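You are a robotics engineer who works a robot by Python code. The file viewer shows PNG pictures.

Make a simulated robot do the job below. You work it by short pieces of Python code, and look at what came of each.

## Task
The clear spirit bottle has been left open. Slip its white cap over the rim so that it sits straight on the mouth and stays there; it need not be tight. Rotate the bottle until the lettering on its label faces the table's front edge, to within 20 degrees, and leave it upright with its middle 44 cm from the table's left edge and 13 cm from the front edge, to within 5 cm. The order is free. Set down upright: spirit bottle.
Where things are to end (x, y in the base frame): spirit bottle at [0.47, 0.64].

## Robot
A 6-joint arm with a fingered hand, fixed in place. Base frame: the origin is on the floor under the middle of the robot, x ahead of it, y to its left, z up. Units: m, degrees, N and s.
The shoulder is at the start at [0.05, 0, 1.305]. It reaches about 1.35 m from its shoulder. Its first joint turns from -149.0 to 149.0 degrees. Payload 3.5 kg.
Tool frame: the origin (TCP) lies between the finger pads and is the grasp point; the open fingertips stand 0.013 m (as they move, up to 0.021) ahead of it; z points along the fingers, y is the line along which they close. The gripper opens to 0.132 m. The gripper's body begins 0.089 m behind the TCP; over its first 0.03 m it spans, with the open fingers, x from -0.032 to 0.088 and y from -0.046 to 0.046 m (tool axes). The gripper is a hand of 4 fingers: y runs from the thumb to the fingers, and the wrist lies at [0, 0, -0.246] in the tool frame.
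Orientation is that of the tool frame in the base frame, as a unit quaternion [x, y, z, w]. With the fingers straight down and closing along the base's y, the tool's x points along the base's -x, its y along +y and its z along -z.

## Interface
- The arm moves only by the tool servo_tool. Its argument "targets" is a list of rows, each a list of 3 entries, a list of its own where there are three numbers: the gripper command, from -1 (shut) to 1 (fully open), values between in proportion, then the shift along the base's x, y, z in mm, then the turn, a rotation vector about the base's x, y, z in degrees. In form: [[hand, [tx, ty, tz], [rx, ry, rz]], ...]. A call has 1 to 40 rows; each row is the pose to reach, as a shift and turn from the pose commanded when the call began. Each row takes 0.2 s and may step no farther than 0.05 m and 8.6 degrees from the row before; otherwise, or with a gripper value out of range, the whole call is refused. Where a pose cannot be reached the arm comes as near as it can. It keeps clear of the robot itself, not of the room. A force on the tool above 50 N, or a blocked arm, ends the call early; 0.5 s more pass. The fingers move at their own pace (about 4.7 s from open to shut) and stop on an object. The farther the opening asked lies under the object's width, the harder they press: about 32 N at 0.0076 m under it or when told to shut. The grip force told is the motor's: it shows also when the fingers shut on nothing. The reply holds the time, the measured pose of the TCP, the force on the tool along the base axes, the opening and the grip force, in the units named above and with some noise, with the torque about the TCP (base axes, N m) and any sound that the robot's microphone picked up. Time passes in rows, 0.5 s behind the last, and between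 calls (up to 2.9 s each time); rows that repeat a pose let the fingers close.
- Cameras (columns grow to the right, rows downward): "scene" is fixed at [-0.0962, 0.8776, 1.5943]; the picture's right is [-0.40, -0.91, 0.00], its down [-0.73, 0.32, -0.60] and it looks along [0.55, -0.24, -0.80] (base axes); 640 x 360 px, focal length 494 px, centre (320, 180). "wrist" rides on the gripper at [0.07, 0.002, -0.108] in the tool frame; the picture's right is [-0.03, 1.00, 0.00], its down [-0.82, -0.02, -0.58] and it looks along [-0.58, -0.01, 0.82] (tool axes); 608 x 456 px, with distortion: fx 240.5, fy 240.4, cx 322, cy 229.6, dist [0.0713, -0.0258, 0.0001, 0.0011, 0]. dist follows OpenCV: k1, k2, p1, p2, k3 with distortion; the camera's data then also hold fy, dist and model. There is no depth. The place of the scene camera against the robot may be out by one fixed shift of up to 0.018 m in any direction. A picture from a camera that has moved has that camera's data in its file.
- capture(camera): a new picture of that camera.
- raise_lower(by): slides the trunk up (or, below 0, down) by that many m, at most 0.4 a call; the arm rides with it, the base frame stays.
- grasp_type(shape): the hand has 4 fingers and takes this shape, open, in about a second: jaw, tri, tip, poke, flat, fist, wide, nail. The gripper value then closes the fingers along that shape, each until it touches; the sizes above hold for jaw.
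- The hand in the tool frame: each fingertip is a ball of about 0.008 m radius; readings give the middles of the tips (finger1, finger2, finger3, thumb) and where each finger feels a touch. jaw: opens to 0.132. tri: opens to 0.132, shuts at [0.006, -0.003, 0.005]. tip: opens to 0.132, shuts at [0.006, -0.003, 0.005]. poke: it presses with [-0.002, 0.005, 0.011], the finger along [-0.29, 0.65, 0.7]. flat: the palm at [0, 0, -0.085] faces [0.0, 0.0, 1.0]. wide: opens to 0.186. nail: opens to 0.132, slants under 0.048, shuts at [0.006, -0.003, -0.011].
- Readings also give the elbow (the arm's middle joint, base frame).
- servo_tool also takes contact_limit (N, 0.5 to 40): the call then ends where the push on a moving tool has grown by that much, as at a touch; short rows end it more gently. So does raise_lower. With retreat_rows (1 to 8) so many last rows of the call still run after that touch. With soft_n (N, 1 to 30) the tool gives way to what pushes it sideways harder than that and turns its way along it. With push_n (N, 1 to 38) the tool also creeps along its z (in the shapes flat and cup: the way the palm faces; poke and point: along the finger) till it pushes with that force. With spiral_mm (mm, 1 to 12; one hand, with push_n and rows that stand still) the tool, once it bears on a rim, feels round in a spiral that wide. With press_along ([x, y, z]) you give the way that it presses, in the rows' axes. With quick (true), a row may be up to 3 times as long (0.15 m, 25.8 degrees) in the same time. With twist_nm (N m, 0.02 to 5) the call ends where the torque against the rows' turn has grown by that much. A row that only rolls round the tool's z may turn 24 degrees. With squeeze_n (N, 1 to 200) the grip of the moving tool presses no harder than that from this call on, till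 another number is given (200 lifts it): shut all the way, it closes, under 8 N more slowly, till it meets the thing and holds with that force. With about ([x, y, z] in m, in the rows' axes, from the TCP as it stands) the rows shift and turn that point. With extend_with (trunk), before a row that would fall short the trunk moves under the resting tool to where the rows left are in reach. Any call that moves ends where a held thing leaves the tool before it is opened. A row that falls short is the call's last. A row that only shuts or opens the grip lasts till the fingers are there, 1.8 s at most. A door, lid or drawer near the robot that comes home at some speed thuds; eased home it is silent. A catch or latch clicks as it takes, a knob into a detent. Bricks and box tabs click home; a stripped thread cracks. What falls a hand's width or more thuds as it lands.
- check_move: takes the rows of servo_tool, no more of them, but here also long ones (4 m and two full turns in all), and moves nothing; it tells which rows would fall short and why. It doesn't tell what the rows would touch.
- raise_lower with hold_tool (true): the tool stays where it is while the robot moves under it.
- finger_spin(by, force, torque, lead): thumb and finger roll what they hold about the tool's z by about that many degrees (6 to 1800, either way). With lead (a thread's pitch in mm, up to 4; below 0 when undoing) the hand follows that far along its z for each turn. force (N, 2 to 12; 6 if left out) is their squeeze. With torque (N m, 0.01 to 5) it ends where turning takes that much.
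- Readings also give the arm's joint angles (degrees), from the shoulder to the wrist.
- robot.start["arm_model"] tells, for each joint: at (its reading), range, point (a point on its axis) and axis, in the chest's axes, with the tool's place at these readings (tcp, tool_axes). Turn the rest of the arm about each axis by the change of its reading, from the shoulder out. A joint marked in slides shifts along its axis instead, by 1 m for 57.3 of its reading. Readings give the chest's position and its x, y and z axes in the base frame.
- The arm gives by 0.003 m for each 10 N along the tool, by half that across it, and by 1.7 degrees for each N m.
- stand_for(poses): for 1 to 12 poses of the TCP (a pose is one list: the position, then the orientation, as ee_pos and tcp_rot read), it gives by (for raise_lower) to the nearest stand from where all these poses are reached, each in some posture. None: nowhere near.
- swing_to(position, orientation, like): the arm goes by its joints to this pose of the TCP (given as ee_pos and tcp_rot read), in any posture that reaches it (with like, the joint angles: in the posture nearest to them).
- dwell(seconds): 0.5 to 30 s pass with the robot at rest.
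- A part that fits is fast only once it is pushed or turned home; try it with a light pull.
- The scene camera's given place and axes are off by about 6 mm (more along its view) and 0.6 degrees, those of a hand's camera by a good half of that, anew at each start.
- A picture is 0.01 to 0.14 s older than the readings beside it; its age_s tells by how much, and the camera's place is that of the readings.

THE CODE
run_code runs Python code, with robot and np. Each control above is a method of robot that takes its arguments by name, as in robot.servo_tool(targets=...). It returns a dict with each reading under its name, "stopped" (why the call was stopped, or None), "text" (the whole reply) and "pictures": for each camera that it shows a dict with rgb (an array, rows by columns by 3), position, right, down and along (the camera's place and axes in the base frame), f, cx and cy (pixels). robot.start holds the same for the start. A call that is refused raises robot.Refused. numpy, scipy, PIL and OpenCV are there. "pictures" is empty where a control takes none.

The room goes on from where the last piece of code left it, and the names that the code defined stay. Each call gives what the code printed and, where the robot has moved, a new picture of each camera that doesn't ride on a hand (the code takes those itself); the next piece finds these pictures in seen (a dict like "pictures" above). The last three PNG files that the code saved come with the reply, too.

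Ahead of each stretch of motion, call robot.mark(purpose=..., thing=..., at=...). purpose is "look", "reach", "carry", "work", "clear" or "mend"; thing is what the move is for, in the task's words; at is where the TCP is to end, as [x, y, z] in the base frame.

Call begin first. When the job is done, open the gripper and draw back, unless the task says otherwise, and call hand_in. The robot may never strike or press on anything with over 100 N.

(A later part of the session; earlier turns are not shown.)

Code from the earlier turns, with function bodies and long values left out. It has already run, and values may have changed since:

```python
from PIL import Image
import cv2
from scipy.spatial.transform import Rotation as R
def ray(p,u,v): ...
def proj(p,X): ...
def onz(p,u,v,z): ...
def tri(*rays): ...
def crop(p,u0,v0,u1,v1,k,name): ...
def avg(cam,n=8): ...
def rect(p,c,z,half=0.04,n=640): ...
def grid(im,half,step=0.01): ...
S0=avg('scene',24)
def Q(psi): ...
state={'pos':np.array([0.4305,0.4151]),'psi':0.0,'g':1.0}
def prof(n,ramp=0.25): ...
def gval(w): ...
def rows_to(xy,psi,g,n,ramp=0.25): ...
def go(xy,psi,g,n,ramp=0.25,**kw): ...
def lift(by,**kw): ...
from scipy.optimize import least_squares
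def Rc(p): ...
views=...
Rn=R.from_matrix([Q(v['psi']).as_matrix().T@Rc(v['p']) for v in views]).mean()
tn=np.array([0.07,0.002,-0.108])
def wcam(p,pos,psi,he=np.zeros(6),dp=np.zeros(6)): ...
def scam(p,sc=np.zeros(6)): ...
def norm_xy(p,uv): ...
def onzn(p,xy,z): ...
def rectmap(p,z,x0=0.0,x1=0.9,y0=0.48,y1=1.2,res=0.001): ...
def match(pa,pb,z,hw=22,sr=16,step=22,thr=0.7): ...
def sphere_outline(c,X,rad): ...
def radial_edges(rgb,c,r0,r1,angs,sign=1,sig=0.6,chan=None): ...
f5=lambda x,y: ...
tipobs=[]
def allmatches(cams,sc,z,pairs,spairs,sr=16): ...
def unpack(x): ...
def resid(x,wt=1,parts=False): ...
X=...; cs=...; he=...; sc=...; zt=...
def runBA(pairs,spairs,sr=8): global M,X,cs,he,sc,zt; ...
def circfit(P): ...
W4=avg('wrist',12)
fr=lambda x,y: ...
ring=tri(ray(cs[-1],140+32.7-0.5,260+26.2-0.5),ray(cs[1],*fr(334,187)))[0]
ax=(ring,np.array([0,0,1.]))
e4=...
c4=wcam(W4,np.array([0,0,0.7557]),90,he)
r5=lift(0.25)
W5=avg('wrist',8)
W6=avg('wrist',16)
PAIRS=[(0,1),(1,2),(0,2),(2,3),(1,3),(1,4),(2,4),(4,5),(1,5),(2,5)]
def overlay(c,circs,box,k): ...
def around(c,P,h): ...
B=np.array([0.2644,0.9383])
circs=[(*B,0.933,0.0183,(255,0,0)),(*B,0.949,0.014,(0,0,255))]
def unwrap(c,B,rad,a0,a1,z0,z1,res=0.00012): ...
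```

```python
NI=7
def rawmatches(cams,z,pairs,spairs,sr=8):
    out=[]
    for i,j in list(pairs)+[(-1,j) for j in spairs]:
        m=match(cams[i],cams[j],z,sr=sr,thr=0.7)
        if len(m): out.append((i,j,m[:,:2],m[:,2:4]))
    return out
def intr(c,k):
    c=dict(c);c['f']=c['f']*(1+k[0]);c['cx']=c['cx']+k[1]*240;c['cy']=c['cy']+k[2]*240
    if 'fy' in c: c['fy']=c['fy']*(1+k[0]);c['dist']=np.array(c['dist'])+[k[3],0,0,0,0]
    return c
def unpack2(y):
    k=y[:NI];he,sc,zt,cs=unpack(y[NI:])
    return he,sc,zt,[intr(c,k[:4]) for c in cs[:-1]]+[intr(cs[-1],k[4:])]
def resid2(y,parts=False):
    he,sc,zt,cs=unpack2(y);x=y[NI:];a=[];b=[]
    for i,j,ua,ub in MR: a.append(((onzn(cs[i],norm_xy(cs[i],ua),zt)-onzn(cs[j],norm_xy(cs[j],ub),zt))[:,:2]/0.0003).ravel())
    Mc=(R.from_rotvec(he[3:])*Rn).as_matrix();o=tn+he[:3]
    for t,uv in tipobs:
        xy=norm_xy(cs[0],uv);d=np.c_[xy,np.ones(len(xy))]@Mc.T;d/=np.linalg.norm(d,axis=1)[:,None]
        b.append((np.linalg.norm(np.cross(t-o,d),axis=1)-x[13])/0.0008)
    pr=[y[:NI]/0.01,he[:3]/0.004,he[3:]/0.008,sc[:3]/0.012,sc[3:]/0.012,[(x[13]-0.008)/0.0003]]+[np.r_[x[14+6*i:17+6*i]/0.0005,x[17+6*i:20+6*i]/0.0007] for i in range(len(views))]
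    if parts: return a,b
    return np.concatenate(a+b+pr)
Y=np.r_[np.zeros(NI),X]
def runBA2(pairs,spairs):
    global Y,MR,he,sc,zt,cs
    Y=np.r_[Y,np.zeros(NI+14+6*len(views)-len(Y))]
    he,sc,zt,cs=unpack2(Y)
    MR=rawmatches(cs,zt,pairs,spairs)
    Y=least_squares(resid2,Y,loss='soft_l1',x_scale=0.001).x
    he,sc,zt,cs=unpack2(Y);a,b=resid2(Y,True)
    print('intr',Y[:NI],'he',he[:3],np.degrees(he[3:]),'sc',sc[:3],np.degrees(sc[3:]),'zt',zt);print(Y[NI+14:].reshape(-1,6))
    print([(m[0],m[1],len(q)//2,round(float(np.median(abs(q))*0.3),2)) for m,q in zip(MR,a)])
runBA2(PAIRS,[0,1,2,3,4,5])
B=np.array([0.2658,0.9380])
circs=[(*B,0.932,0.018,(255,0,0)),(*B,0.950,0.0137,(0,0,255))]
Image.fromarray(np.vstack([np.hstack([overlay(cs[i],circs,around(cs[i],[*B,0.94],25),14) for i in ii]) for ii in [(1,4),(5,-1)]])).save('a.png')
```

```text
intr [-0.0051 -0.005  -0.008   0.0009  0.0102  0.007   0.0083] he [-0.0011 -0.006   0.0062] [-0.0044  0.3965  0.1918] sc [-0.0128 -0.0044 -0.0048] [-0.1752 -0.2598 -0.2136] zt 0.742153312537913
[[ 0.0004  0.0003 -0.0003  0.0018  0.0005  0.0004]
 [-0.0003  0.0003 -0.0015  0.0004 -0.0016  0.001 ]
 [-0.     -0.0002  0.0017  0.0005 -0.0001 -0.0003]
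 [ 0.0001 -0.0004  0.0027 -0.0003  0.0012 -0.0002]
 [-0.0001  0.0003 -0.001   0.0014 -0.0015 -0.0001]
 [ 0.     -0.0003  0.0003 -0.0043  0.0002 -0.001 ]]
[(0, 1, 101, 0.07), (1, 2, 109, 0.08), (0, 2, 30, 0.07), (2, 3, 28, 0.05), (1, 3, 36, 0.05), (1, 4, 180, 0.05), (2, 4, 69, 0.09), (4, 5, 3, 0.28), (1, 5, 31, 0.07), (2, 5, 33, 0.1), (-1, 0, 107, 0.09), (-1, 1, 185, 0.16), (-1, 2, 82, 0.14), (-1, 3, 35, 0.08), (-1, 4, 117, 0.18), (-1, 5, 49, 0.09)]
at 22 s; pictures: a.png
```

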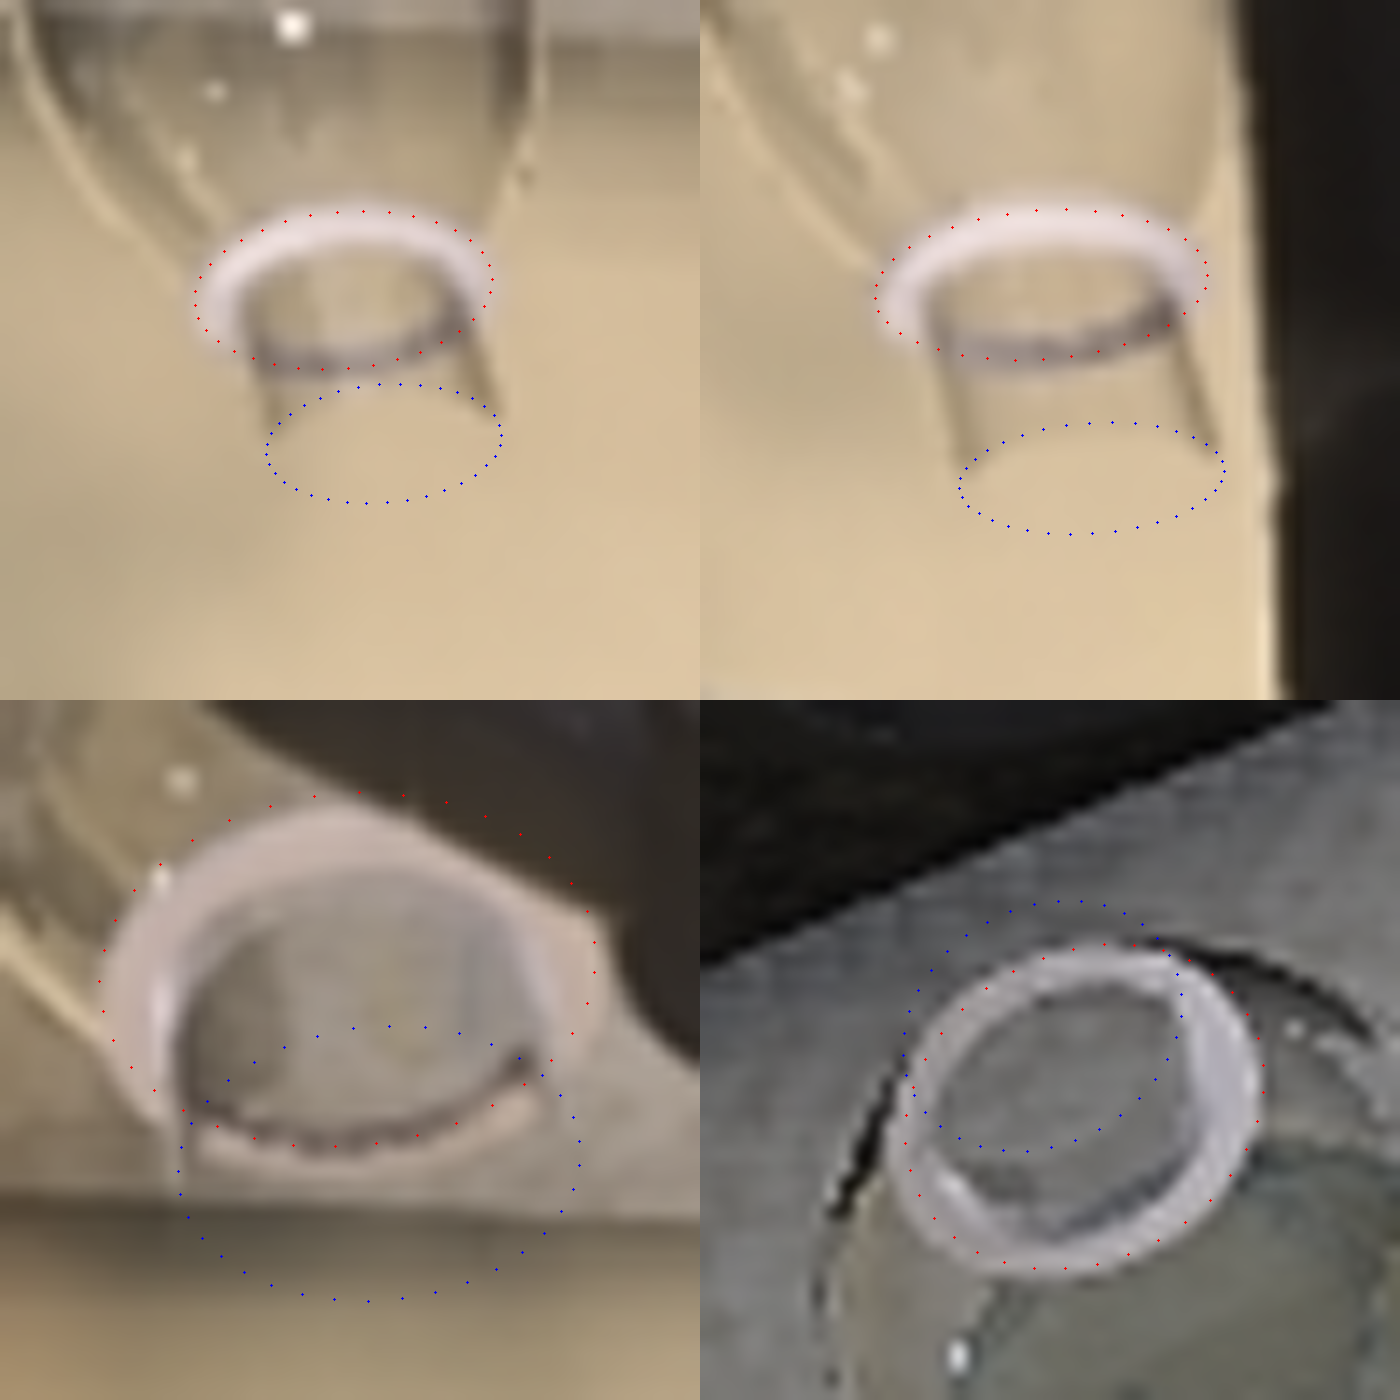

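```python
r7=go([0.2665,0.9392],90,-1,7,ramp=0.4)
W7=avg('wrist',16);S7=avg('scene',16)
crop(W7,275,115,395,265,8,'a.png');crop(S7,110,215,230,360,8,'b.png')
```

```text
time_s: 23.7
ee_pos: [0.2659, 0.9406, 1.005]
tcp_rot: [-0.707, 0.708, 0.0, -0.001]
ft_force: [-0.2, 0.6, 0.9]
torque: [-0.04, 0.03, -0.02]
grip_width: 0.0099
gripper_force: 8.6
shape: jaw
fingertips: [[0.0176, 0.013, 0.0051], [-0.0184, 0.0139, 0.0051], [-0.018, -0.0118, 0.0052], [0.019, -0.0101, 0.0038]]
touch: [[0.0142, 0.0111, 0.005], [-0.0151, 0.0096, 0.0031], [-0.0134, -0.008, 0.0047], [0.0146, -0.0072, 0.004]]
joint angles: [-77.0, 0.0, 13.9, 13.8, 0.0, -90.1, -102.9]
elbow: [0.245, 0.8389, 1.2521]
joints allow a turn about the tool's z of: [270.0, -70.0]
trunk travel left (down, up): [-0.917, 0.053]
chest position: [-0.0009, 0.0011, 1.2525]
chest axes: [[1.0, 0.0, 0.0], [0.0, 1.0, 0.0], [0.0, 0.0, 1.0]]
at 24 s; pictures: scene, a.png, b.png
```

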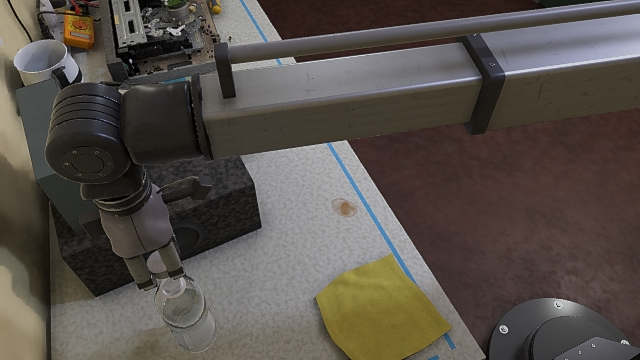

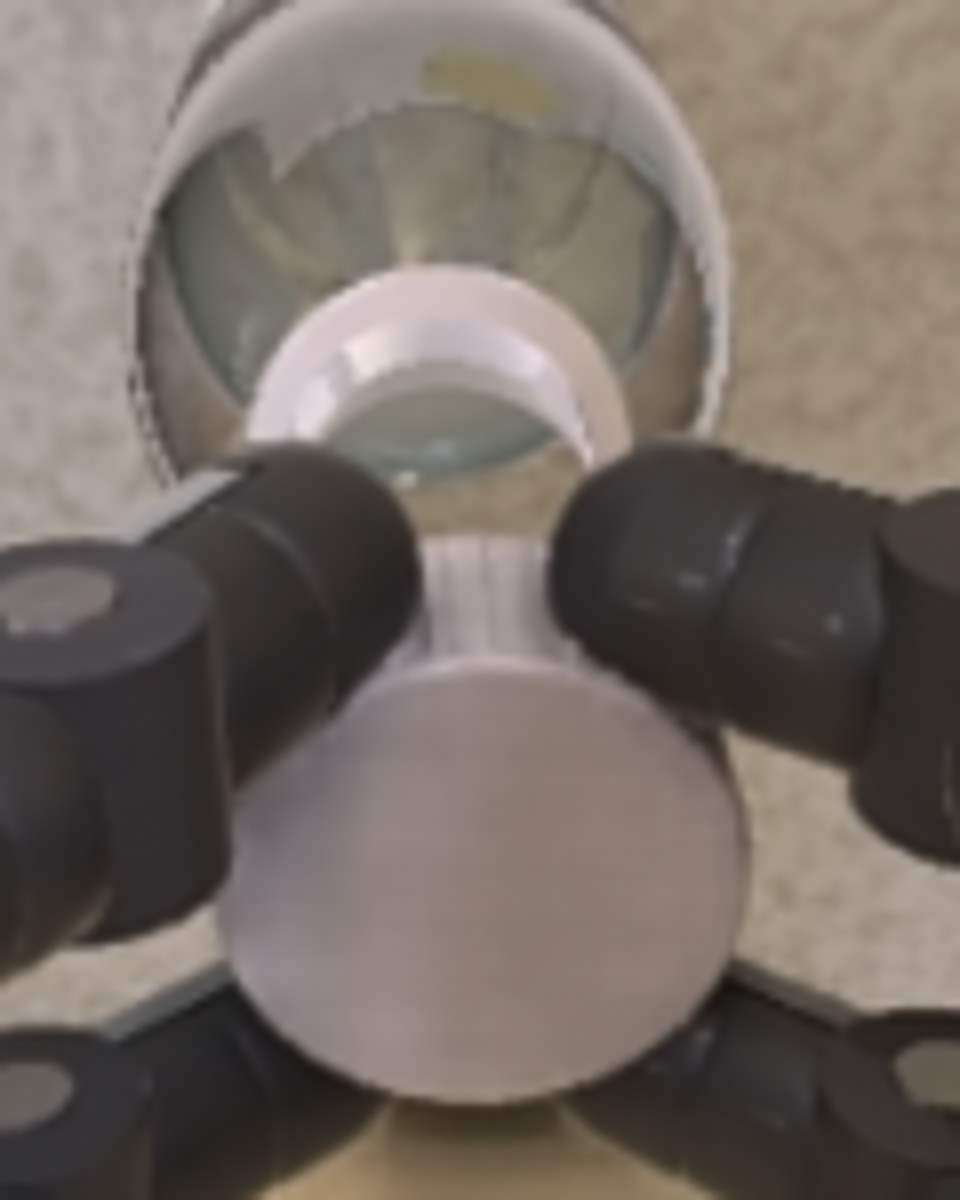

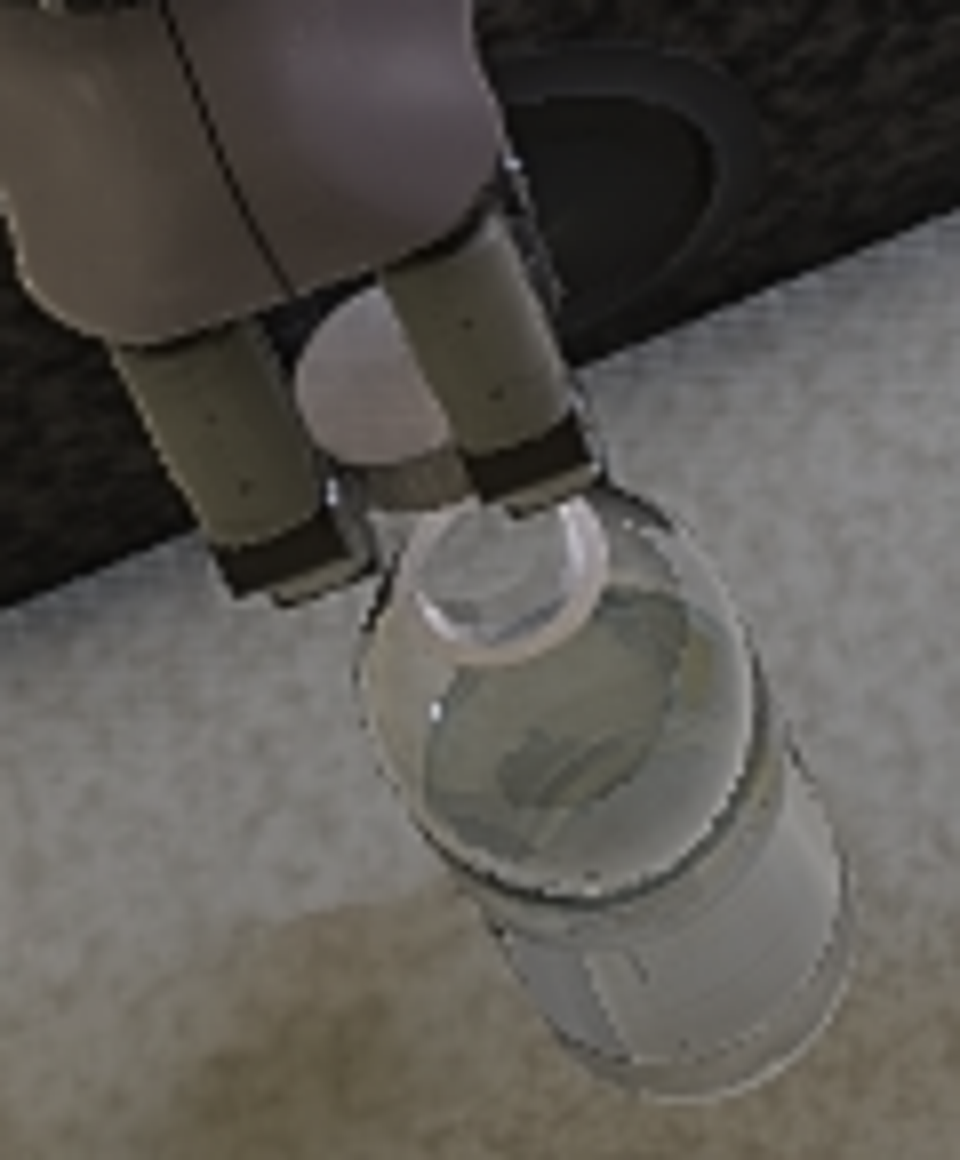

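```python
views.append(dict(p=W7,pos=np.array([0.2662,0.9390,1.0055]),psi=90.))
PAIRS+=[(5,6),(1,6)]
runBA2(PAIRS,[0,1,2,3,4,5,6])
fw=lambda x,y:(275+x/8-0.5,115+y/8-0.5);fs=lambda x,y:(110+x/8-0.5,215+y/8-0.5)
ring_w=radial_edges(W7['rgb'],fw(440,460),21,28,np.arange(190,351,8),-1)
ring_s=radial_edges(S0['rgb'],(172.2,285.7),10,16,np.arange(0,360,10),-1)
ring_6=radial_edges(W6['rgb'],(356,274),12,21,np.r_[np.arange(150,265,10),0,10,20],-1,chan=W6['rgb'][...,2].astype(float))
cap_w=np.r_[radial_edges(W7['rgb'],fw(480,880),25,37,np.arange(0,170,10),-1)]
cap_s=radial_edges(S7['rgb'],fs(402,370),9,16,np.arange(70,255,10),-1)
def fitc(obs,x0):
    f=lambda x:np.concatenate([np.linalg.norm(onzn(c,norm_xy(c,e),x[2])[:,:2]-x[:2],axis=1)-x[3] for c,e in obs])
    x=least_squares(f,x0,loss='soft_l1',f_scale=0.0002,x_scale=0.001,gtol=1e-14).x
    return x,round(float(np.median(abs(f(x)))),5)
rg=fitc([(cs[6],ring_w),(cs[-1],ring_s)],[0.2655,0.9385,0.933,0.018]);print('ring',rg)
print('ring3',fitc([(cs[6],ring_w),(cs[-1],ring_s),(cs[5],ring_6)],[0.2655,0.9385,0.933,0.018]))
cp=fitc([(cs[6],cap_w),(cs[-1],cap_s)],[0.2655,0.9385,1.007,0.017]);print('cap',cp)
print('cap w only',[circfit(onzn(cs[6],norm_xy(cs[6],cap_w),z))[0] for z in (1.005,1.007,1.009)])
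circs=[(*rg[0],(255,0,0)),(*cp[0],(0,0,255)),(*cp[0][:2],cp[0][2]-0.018,cp[0][3],(0,255,255)),(*cp[0][:2],*rg[0][2:],(0,255,0))]
Image.fromarray(np.hstack([overlay(cs[6],circs,(285,140,385,260),9),overlay(dict(cs[-1],rgb=S7['rgb']),circs,(140,243,195,303),18)])).save('a.png')
```

```text
intr [-0.0053 -0.0049 -0.0072  0.0005  0.0092 -0.0012  0.0077] he [-0.0011 -0.0059  0.0061] [-0.0094  0.363   0.2629] sc [-0.0128 -0.0035 -0.0055] [-0.0108 -0.3657 -0.1491] zt 0.7410116373642547
[[ 0.0002  0.0002 -0.0005  0.0012  0.0003  0.0002]
 [-0.0002  0.0002 -0.0018  0.0009 -0.0016  0.0011]
 [ 0.     -0.0001  0.0009  0.0005 -0.0002 -0.0002]
 [ 0.0002 -0.0003  0.0016 -0.0006  0.0012 -0.    ]
 [-0.0001  0.0003 -0.0014  0.0018 -0.0016 -0.    ]
 [ 0.0003  0.0001  0.0001 -0.0036  0.0005 -0.0009]
 [-0.0003 -0.0005  0.0005 -0.0002 -0.     -0.0001]]
[(0, 1, 101, 0.07), (1, 2, 107, 0.07), (0, 2, 29, 0.06), (2, 3, 27, 0.05), (1, 3, 34, 0.06), (1, 4, 174, 0.05), (2, 4, 70, 0.1), (4, 5, 3, 0.22), (1, 5, 31, 0.07), (2, 5, 33, 0.11), (5, 6, 23, 0.09), (1, 6, 21, 0.08), (-1, 0, 106, 0.07), (-1, 1, 185, 0.15), (-1, 2, 79, 0.12), (-1, 3, 37, 0.1), (-1, 4, 119, 0.18), (-1, 5, 51, 0.08), (-1, 6, 13, 0.07)]
ring (array([0.2656, 0.9403, 0.9318, 0.0186]), 0.00016)
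ring3 (array([0.2656, 0.9403, 0.9318, 0.0186]), 0.00017)
cap (array([0.2648, 0.9397, 1.0071, 0.0168]), 0.00017)
cap w only [array([0.2649, 0.9416, 0.0169]), array([0.265 , 0.9402, 0.0166]), array([0.2651, 0.9388, 0.0162])]
at 24 s; pictures: a.png
```

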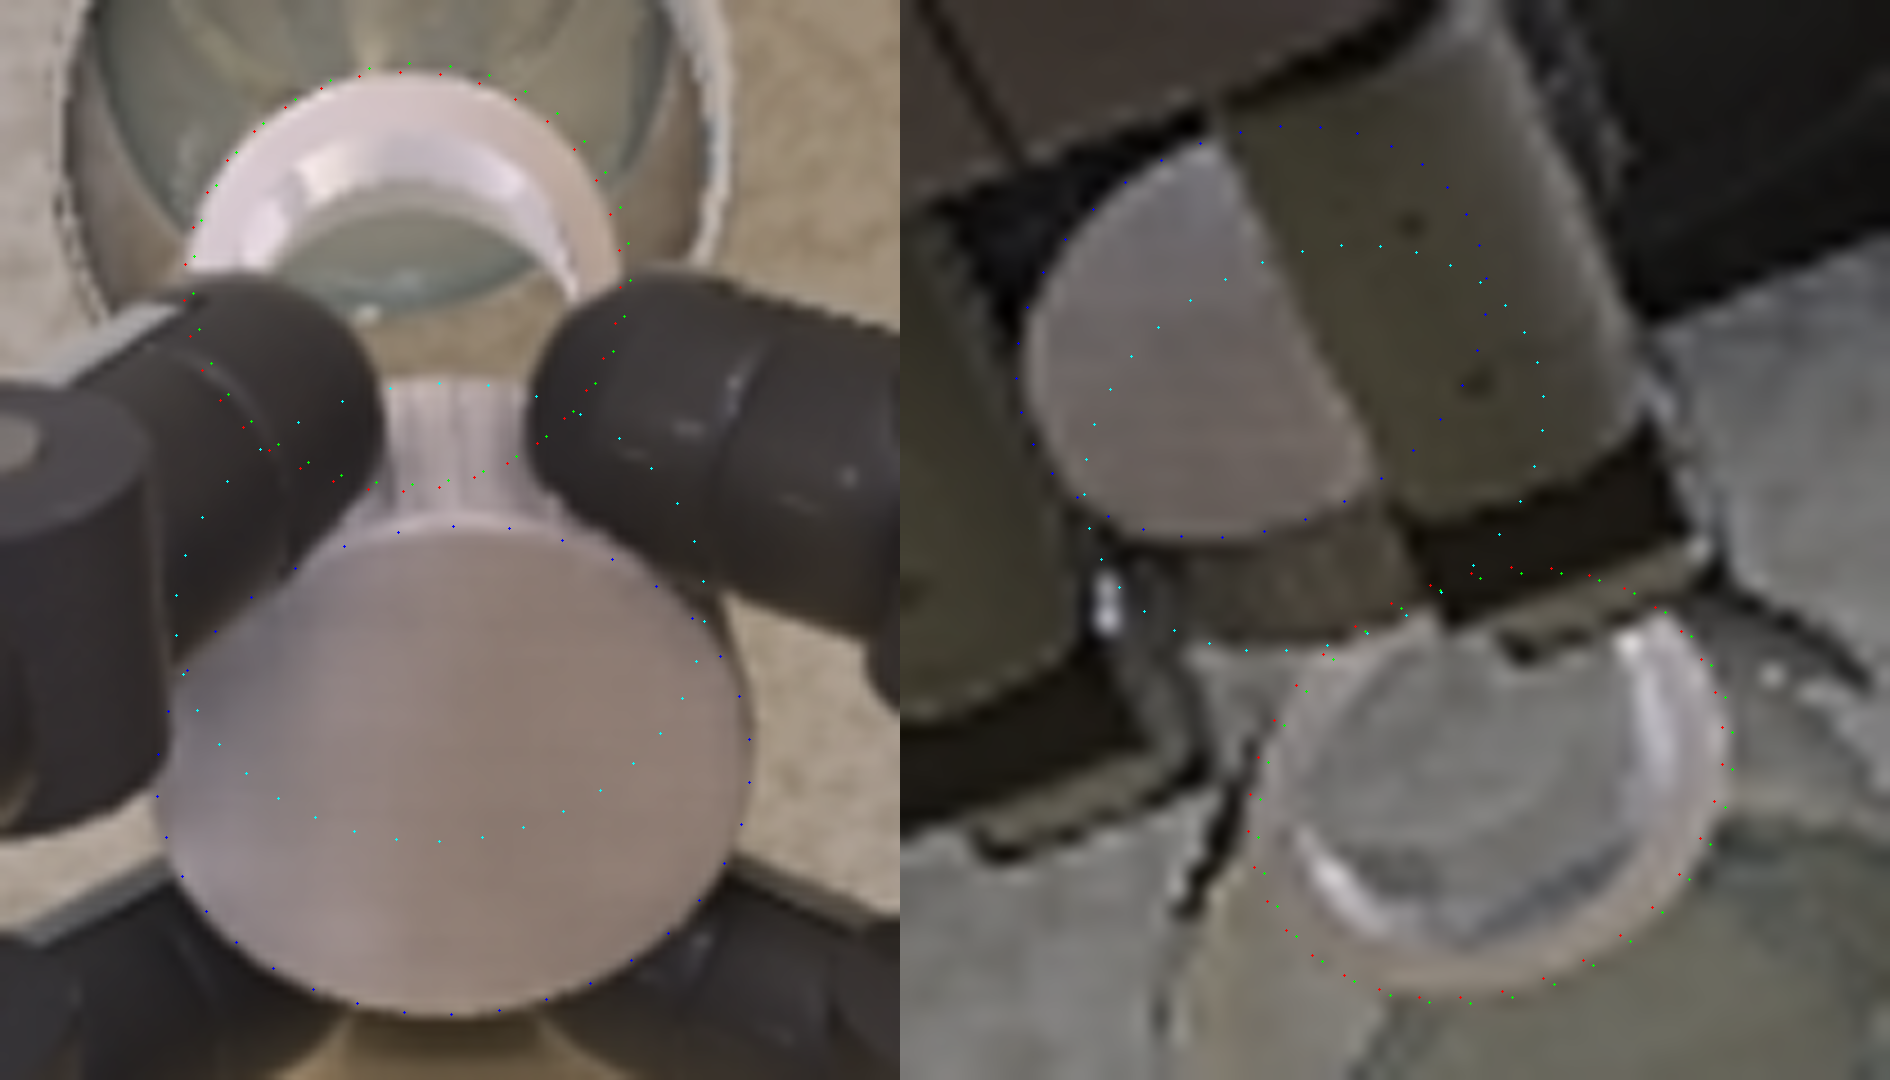

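```python
robot.mark(purpose='carry',thing='white cap',at=[0.267,0.940,0.949])
r8=go(state['pos']+[0.0007,0.0008],90,-1,1)
r9=lift(-0.052,contact_limit=2.5)
W9=avg('wrist',12);S9=avg('scene',12)
crop(W9,275,115,395,265,8,'a.png');crop(S9,110,215,230,360,8,'b.png')
```

```text
time_s: 24.4
ee_pos: [0.266, 0.9405, 1.0049]
tcp_rot: [-0.707, 0.708, 0.0, -0.001]
ft_force: [-0.3, -0.4, -0.3]
torque: [0.02, -0.02, -0.03]
grip_width: 0.0099
gripper_force: 8.5
shape: jaw
fingertips: [[0.0176, 0.013, 0.0051], [-0.0184, 0.0139, 0.0051], [-0.018, -0.0118, 0.0052], [0.019, -0.0101, 0.0038]]
touch: [[0.0134, 0.0099, 0.0046], [-0.0141, 0.0095, 0.0034], [-0.014, -0.0084, 0.0048], [0.0146, -0.0067, 0.0045]]
joint angles: [-77.0, 0.0, 13.9, 13.8, 0.0, -90.1, -102.9]
elbow: [0.245, 0.8389, 1.2521]
joints allow a turn about the tool's z of: [270.0, -70.0]
trunk travel left (down, up): [-0.917, 0.053]
chest position: [-0.0009, 0.0011, 1.2525]
chest axes: [[1.0, 0.0, 0.0], [0.0, 1.0, 0.0], [0.0, 0.0, 1.0]]
time_s: 27.5
ee_pos: [0.2659, 0.9403, 0.9657]
tcp_rot: [-0.707, 0.708, 0.001, 0.0]
ft_force: [0.0, 0.2, 0.3]
torque: [0.02, 0.02, -0.02]
grip_width: 0.0103
gripper_force: 8.5
shape: jaw
fingertips: [[0.0176, 0.013, 0.0051], [-0.0177, 0.0136, 0.0047], [-0.0168, -0.0124, 0.0038], [0.019, -0.0101, 0.0038]]
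touch: [[0.014, 0.0101, 0.0061], [-0.0139, 0.0101, 0.0037], [-0.0144, -0.008, 0.0047], [0.0152, -0.0068, 0.0033]]
joint angles: [-77.0, 0.0, 13.9, 13.8, 0.0, -90.0, -102.9]
elbow: [0.2441, 0.8424, 1.2137]
trunk travel left (down, up): [-0.877, 0.093]
chest position: [0.0004, 0.0002, 1.2122]
chest axes: [[1.0, 0.0, 0.0], [0.0, 1.0, 0.0], [0.0, 0.0, 1.0]]
stopped: the force on the tool changed by as much as was asked; the commanded pose is now the measured one
at 28 s; pictures: scene, a.png, b.png
```

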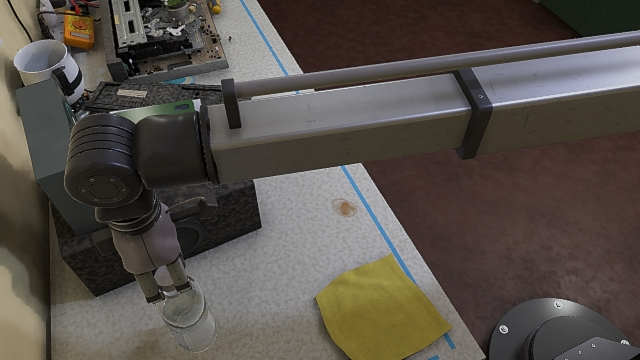

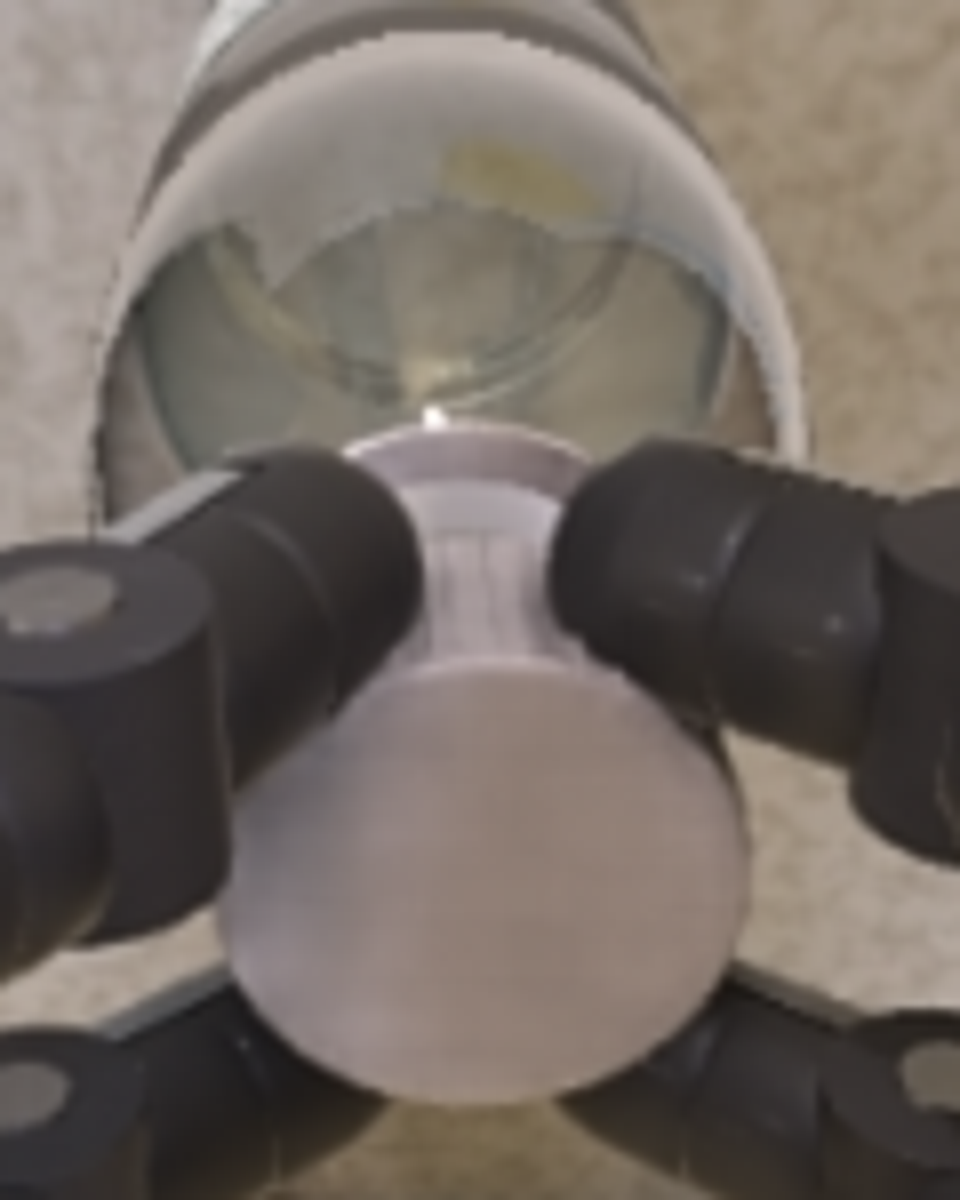

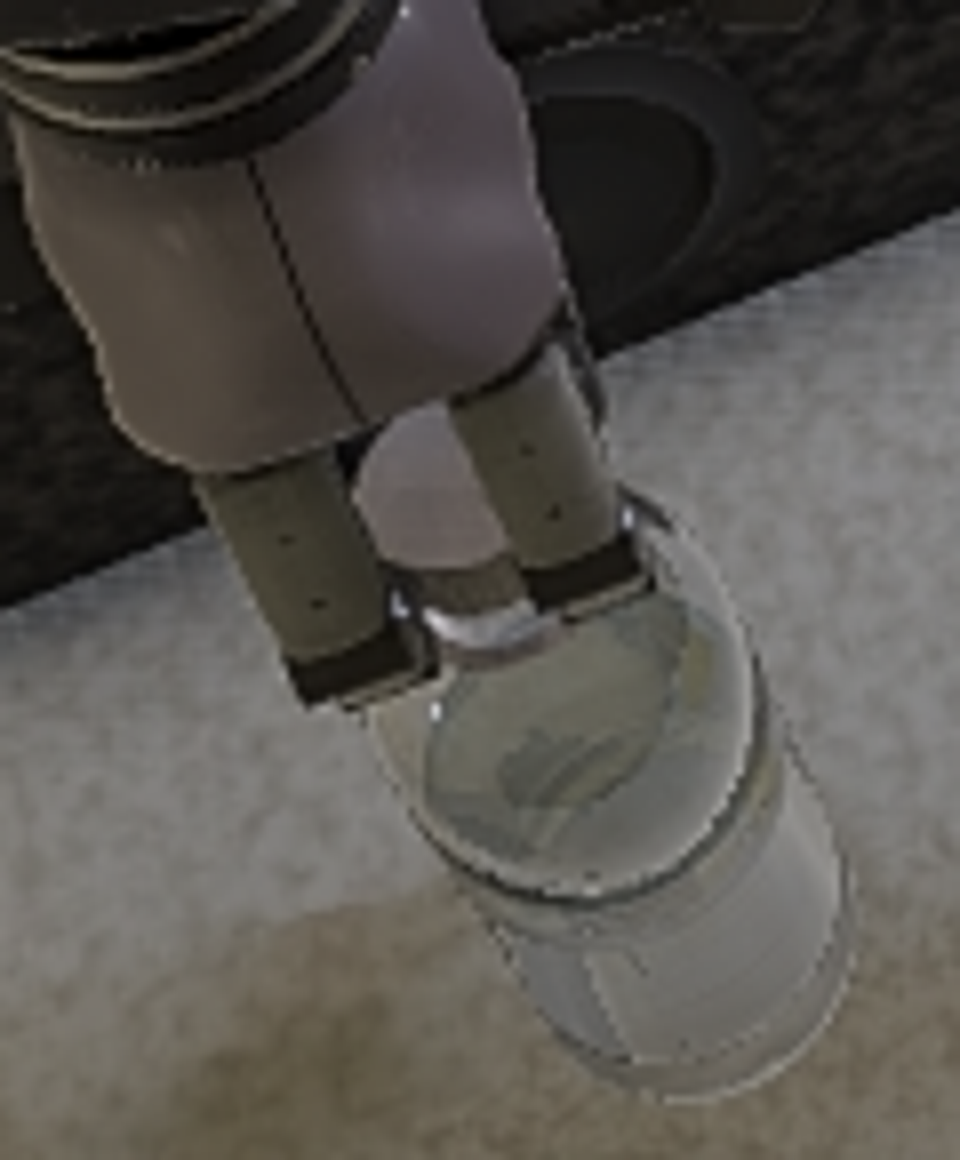

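```python
W9=avg('wrist',24);S9=avg('scene',24)
views.append(dict(p=W9,pos=np.array([0.2663,0.9395,0.9655]),psi=90.))
PAIRS+=[(6,7),(5,7),(1,7)]
runBA2(PAIRS,[0,1,2,3,4,5,6,7])
ring_w9=radial_edges(W9['rgb'],fw(470,640),25,31,np.r_[240,244,248,252,268,272,276,280,284,288,292,296,300],-1)
cap_s9=radial_edges(S9['rgb'],fs(458,480),9,16,np.arange(65,262,8),-1)
cap_wn=radial_edges(W9['rgb'],fw(480,880),26,31,np.arange(258,286,4),-1)
cap_w9=radial_edges(W9['rgb'],fw(480,880),25,37,np.arange(10,170,8),-1)
def fitcyl(obs,x0,th,fixr=None):
    def f(x):
        out=[]
        for c,e in obs:
            xy=norm_xy(c,e)
            out.append(np.min([np.linalg.norm(onzn(c,xy,x[2]-t)[:,:2]-x[:2],axis=1) for t in np.linspace(0,th,5)],0)-x[3])
        return np.concatenate(out+([[10*(x[3]-fixr)]] if fixr else []))
    x=least_squares(f,x0,loss='cauchy',f_scale=0.0003,x_scale=0.001,gtol=1e-15).x
    return x,round(float(np.median(abs(f(x)))),5)
for th in [0,0.001,0.002,0.003]:
    print(th,fitcyl([(cs[6],ring_w),(cs[-1],ring_s),(cs[7],ring_w9)],[0.2655,0.94,0.933,0.018],th))
rg=fitcyl([(cs[6],ring_w),(cs[-1],ring_s),(cs[7],ring_w9)],[0.2655,0.94,0.933,0.018],0.002)
cp=fitcyl([(cs[7],cap_w9),(cs[7],cap_wn),(cs[-1],cap_s9)],[0.2655,0.94,0.967,0.017],0);print('cap',cp)
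circs=[(*rg[0],(255,0,0)),(*cp[0],(0,0,255)),(*cp[0][:2],cp[0][2]-0.018,cp[0][3],(0,255,255)),(*rg[0][:3],0.0137,(0,255,0))]
Image.fromarray(np.hstack([overlay(cs[7],circs,(285,140,385,260),9),overlay(dict(cs[-1],rgb=S9['rgb']),circs,(140,243,195,303),18)])).save('a.png')
```

```text
intr [-0.0049 -0.0051 -0.0071  0.0009  0.0102  0.0044  0.0086] he [-0.0011 -0.0059  0.0061] [0.0035 0.3669 0.2724] sc [-0.0137 -0.0035 -0.0048] [-0.0888 -0.2997 -0.231 ] zt 0.7405117099821149
[[ 0.0002  0.0001 -0.0006  0.0016  0.0005  0.0006]
 [-0.0003  0.0002 -0.002   0.0008 -0.0017  0.0012]
 [ 0.     -0.0001  0.0006  0.0006 -0.0001 -0.0002]
 [ 0.0002 -0.0003  0.0013 -0.0004  0.0013  0.    ]
 [-0.0001  0.0003 -0.0017  0.0018 -0.0017  0.    ]
 [ 0.0002  0.0003 -0.0001 -0.004   0.0004 -0.0008]
 [-0.0004 -0.0003  0.0002 -0.0005 -0.0001 -0.0003]
 [ 0.0001 -0.0003  0.0007  0.0003 -0.     -0.0005]]
[(0, 1, 102, 0.06), (1, 2, 108, 0.08), (0, 2, 30, 0.07), (2, 3, 27, 0.05), (1, 3, 36, 0.06), (1, 4, 176, 0.05), (2, 4, 71, 0.11), (4, 5, 3, 0.19), (1, 5, 31, 0.09), (2, 5, 33, 0.11), (5, 6, 26, 0.06), (1, 6, 21, 0.08), (6, 7, 70, 0.06), (5, 7, 19, 0.1), (1, 7, 20, 0.12), (-1, 0, 105, 0.08), (-1, 1, 182, 0.15), (-1, 2, 78, 0.13), (-1, 3, 37, 0.11), (-1, 4, 118, 0.19), (-1, 5, 51, 0.1), (-1, 6, 15, 0.04), (-1, 7, 14, 0.08)]
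0 (array([0.2656, 0.9405, 0.9315, 0.0185]), 0.00013)
0.001 (array([0.2655, 0.9405, 0.932 , 0.0184]), 0.0001)
0.002 (array([0.2655, 0.9404, 0.9325, 0.0182]), 0.00012)
0.003 (array([0.2654, 0.9404, 0.933 , 0.018 ]), 0.00019)
cap (array([0.2651, 0.9398, 0.9675, 0.0172]), 0.00027)
at 28 s; pictures: a.png
```

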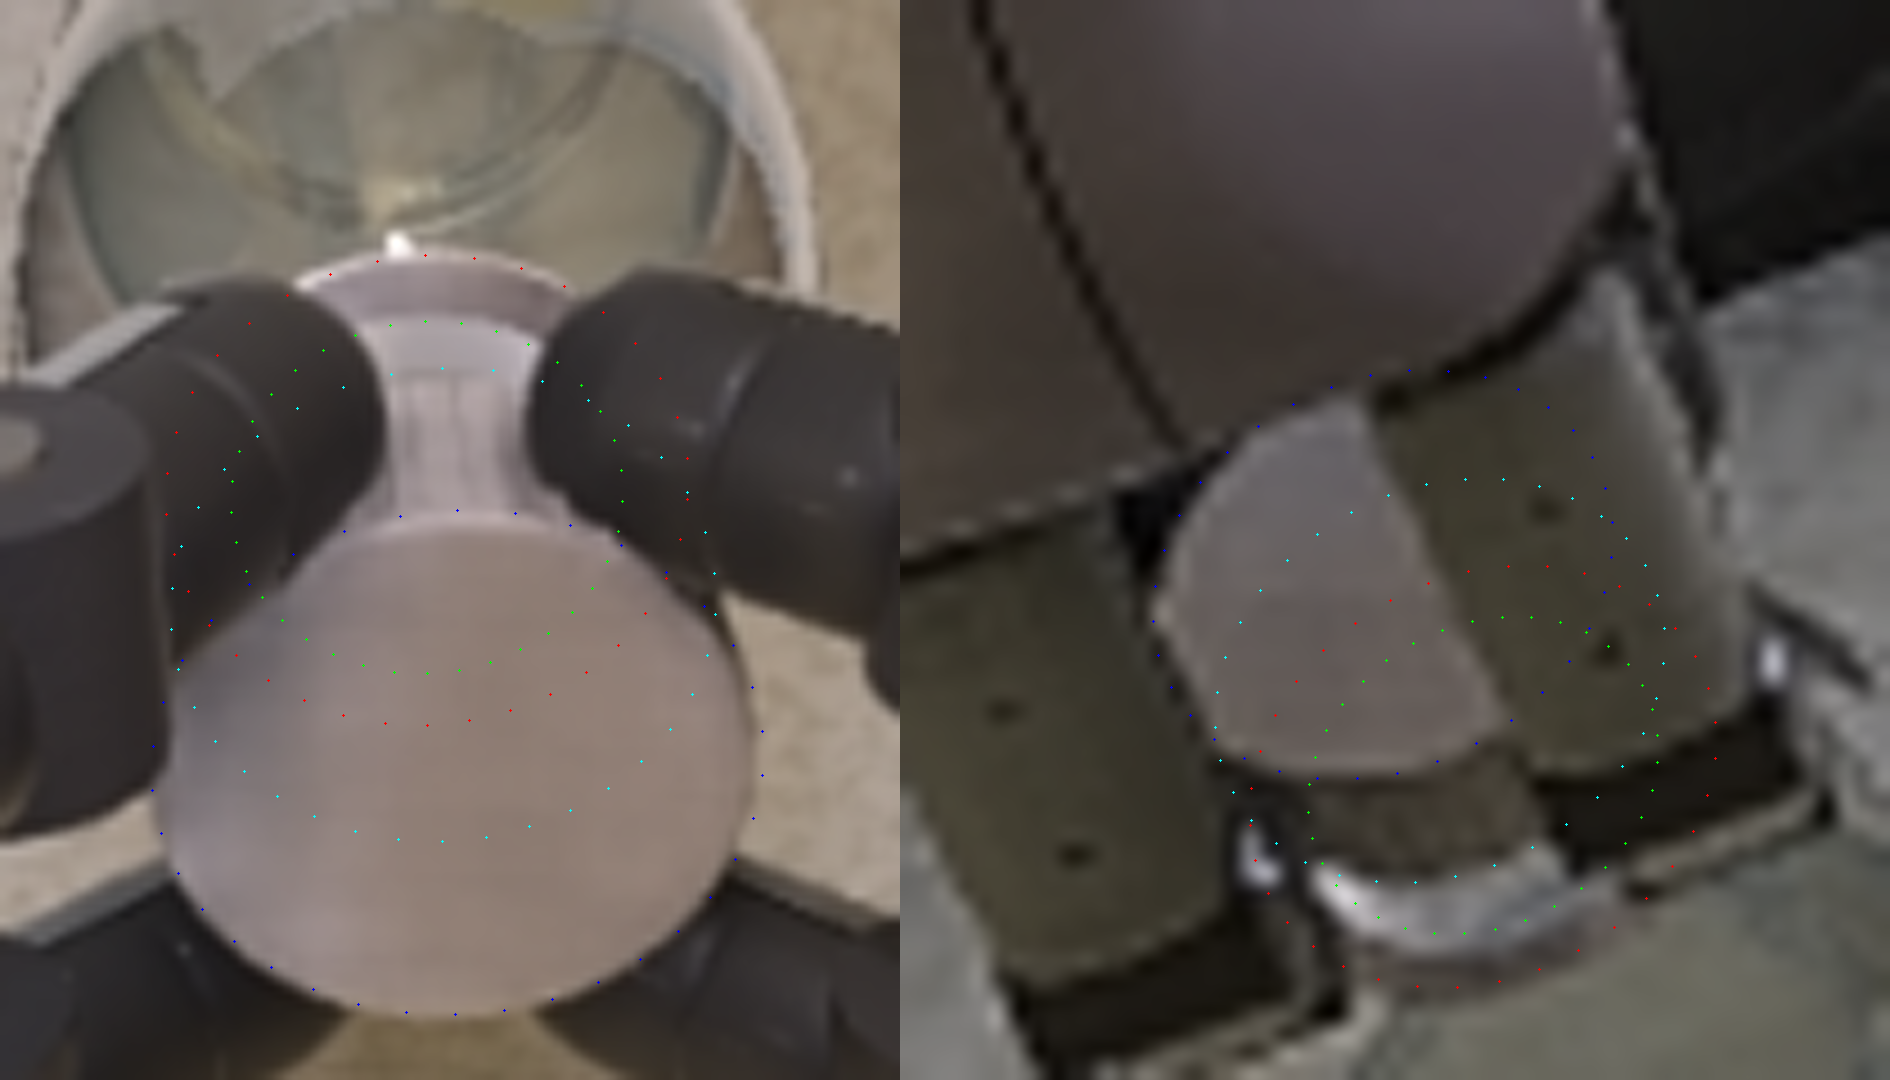

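```python
robot.mark(purpose='work',thing='white cap',at=[0.267,0.941,0.949])
r10=robot.servo_tool(targets=[[-1,[0.5,1.0,0],[0,0,0]]]);print(r10['text'])
W10=avg('wrist',16);S10=avg('scene',16)
def shift(a,b,box):
    u0,v0,u1,v1=box
    A=a['rgb'].astype(np.float32).mean(2);Bq=b['rgb'].astype(np.float32).mean(2)
    w=np.array([[1,0,u0],[0,1,v0]],np.float32)
    cc,w=cv2.findTransformECC(A[v0:v1,u0:u1],Bq,w,cv2.MOTION_TRANSLATION,(3,200,1e-7),None,1)
    return (w[:,2]-[u0,v0]).round(2),round(cc,3)
print('bottle in wrist',shift(W9,W10,(320,160,346,172)),'cap in wrist',shift(W9,W10,(305,235,365,260)),'hand in scene',shift(S9,S10,(140,270,185,290)),'bottle in scene',shift(S0,S10,(160,305,210,335)))
```

```text
time_s: 28.2
ee_pos: [0.2667, 0.9415, 0.9654]
tcp_rot: [-0.707, 0.708, 0.0, -0.001]
ft_force: [-0.2, -0.3, 0.5]
torque: [-0.03, 0.06, -0.02]
grip_width: 0.0103
gripper_force: 8.7
shape: jaw
fingertips: [[0.0176, 0.013, 0.0051], [-0.0177, 0.0136, 0.0047], [-0.0185, -0.0117, 0.0045], [0.019, -0.0101, 0.0038]]
touch: [[0.0133, 0.0098, 0.0052], [-0.0144, 0.0094, 0.0033], [-0.0136, -0.0079, 0.0051], [0.015, -0.0071, 0.0038]]
joint angles: [-77.0, 0.0, 14.0, 13.9, 0.0, -90.1, -102.9]
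elbow: [0.2444, 0.8457, 1.2115]
joints allow a turn about the tool's z of: [270.0, -70.0]
trunk travel left (down, up): [-0.877, 0.093]
chest position: [0.0004, 0.0002, 1.2122]
chest axes: [[1.0, 0.0, 0.0], [0.0, 1.0, 0.0], [0.0, 0.0, 1.0]]
bottle in wrist (array([ 0.77, -1.34]), 0.917) cap in wrist (array([ 0.16, -0.19]), 0.998) hand in scene (array([-0.85, -0.04]), 0.983) bottle in scene (array([ 0.01, -0.02]), 0.979)
at 28 s; pictures: scene
```

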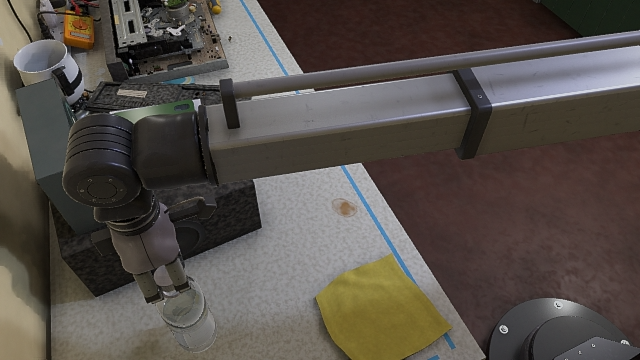

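```python
r11=lift(-0.018,contact_limit=5)
W11=avg('wrist',16);S11=avg('scene',16)
crop(W11,275,115,395,265,8,'a.png');crop(S11,110,215,230,360,8,'b.png')
print('cap in wrist',shift(W9,W11,(305,235,365,260)),'bottle in scene',shift(S0,S11,(160,310,210,340)))
```

```text
time_s: 29.8
ee_pos: [0.2673, 0.9398, 0.9546]
tcp_rot: [-0.707, 0.708, 0.001, -0.001]
ft_force: [0.4, -0.4, 1.0]
torque: [-0.03, 0.05, 0.0]
grip_width: 0.0104
gripper_force: 8.7
shape: jaw
fingertips: [[0.0184, 0.0133, 0.0041], [-0.0183, 0.0132, 0.0035], [-0.018, -0.0118, 0.0036], [0.019, -0.0098, 0.0047]]
touch: [[0.0132, 0.0098, 0.0046], [-0.0144, 0.0096, 0.0046], [-0.0142, -0.0082, 0.0039], [0.0152, -0.0071, 0.005]]
joint angles: [-77.0, 0.0, 14.0, 13.9, 0.0, -90.1, -102.9]
elbow: [0.2452, 0.8452, 1.2024]
trunk travel left (down, up): [-0.866, 0.104]
chest position: [-0.0013, -0.0002, 1.2004]
chest axes: [[1.0, 0.0, 0.0001], [0.0, 1.0, 0.0005], [-0.0001, -0.0005, 1.0]]
stopped: the force on the tool changed by as much as was asked; the commanded pose is now the measured one
cap in wrist (array([-0.02,  0.24]), 0.995) bottle in scene (array([ 0.09, -0.2 ]), 0.943)
at 30 s; pictures: scene, a.png, b.png
```

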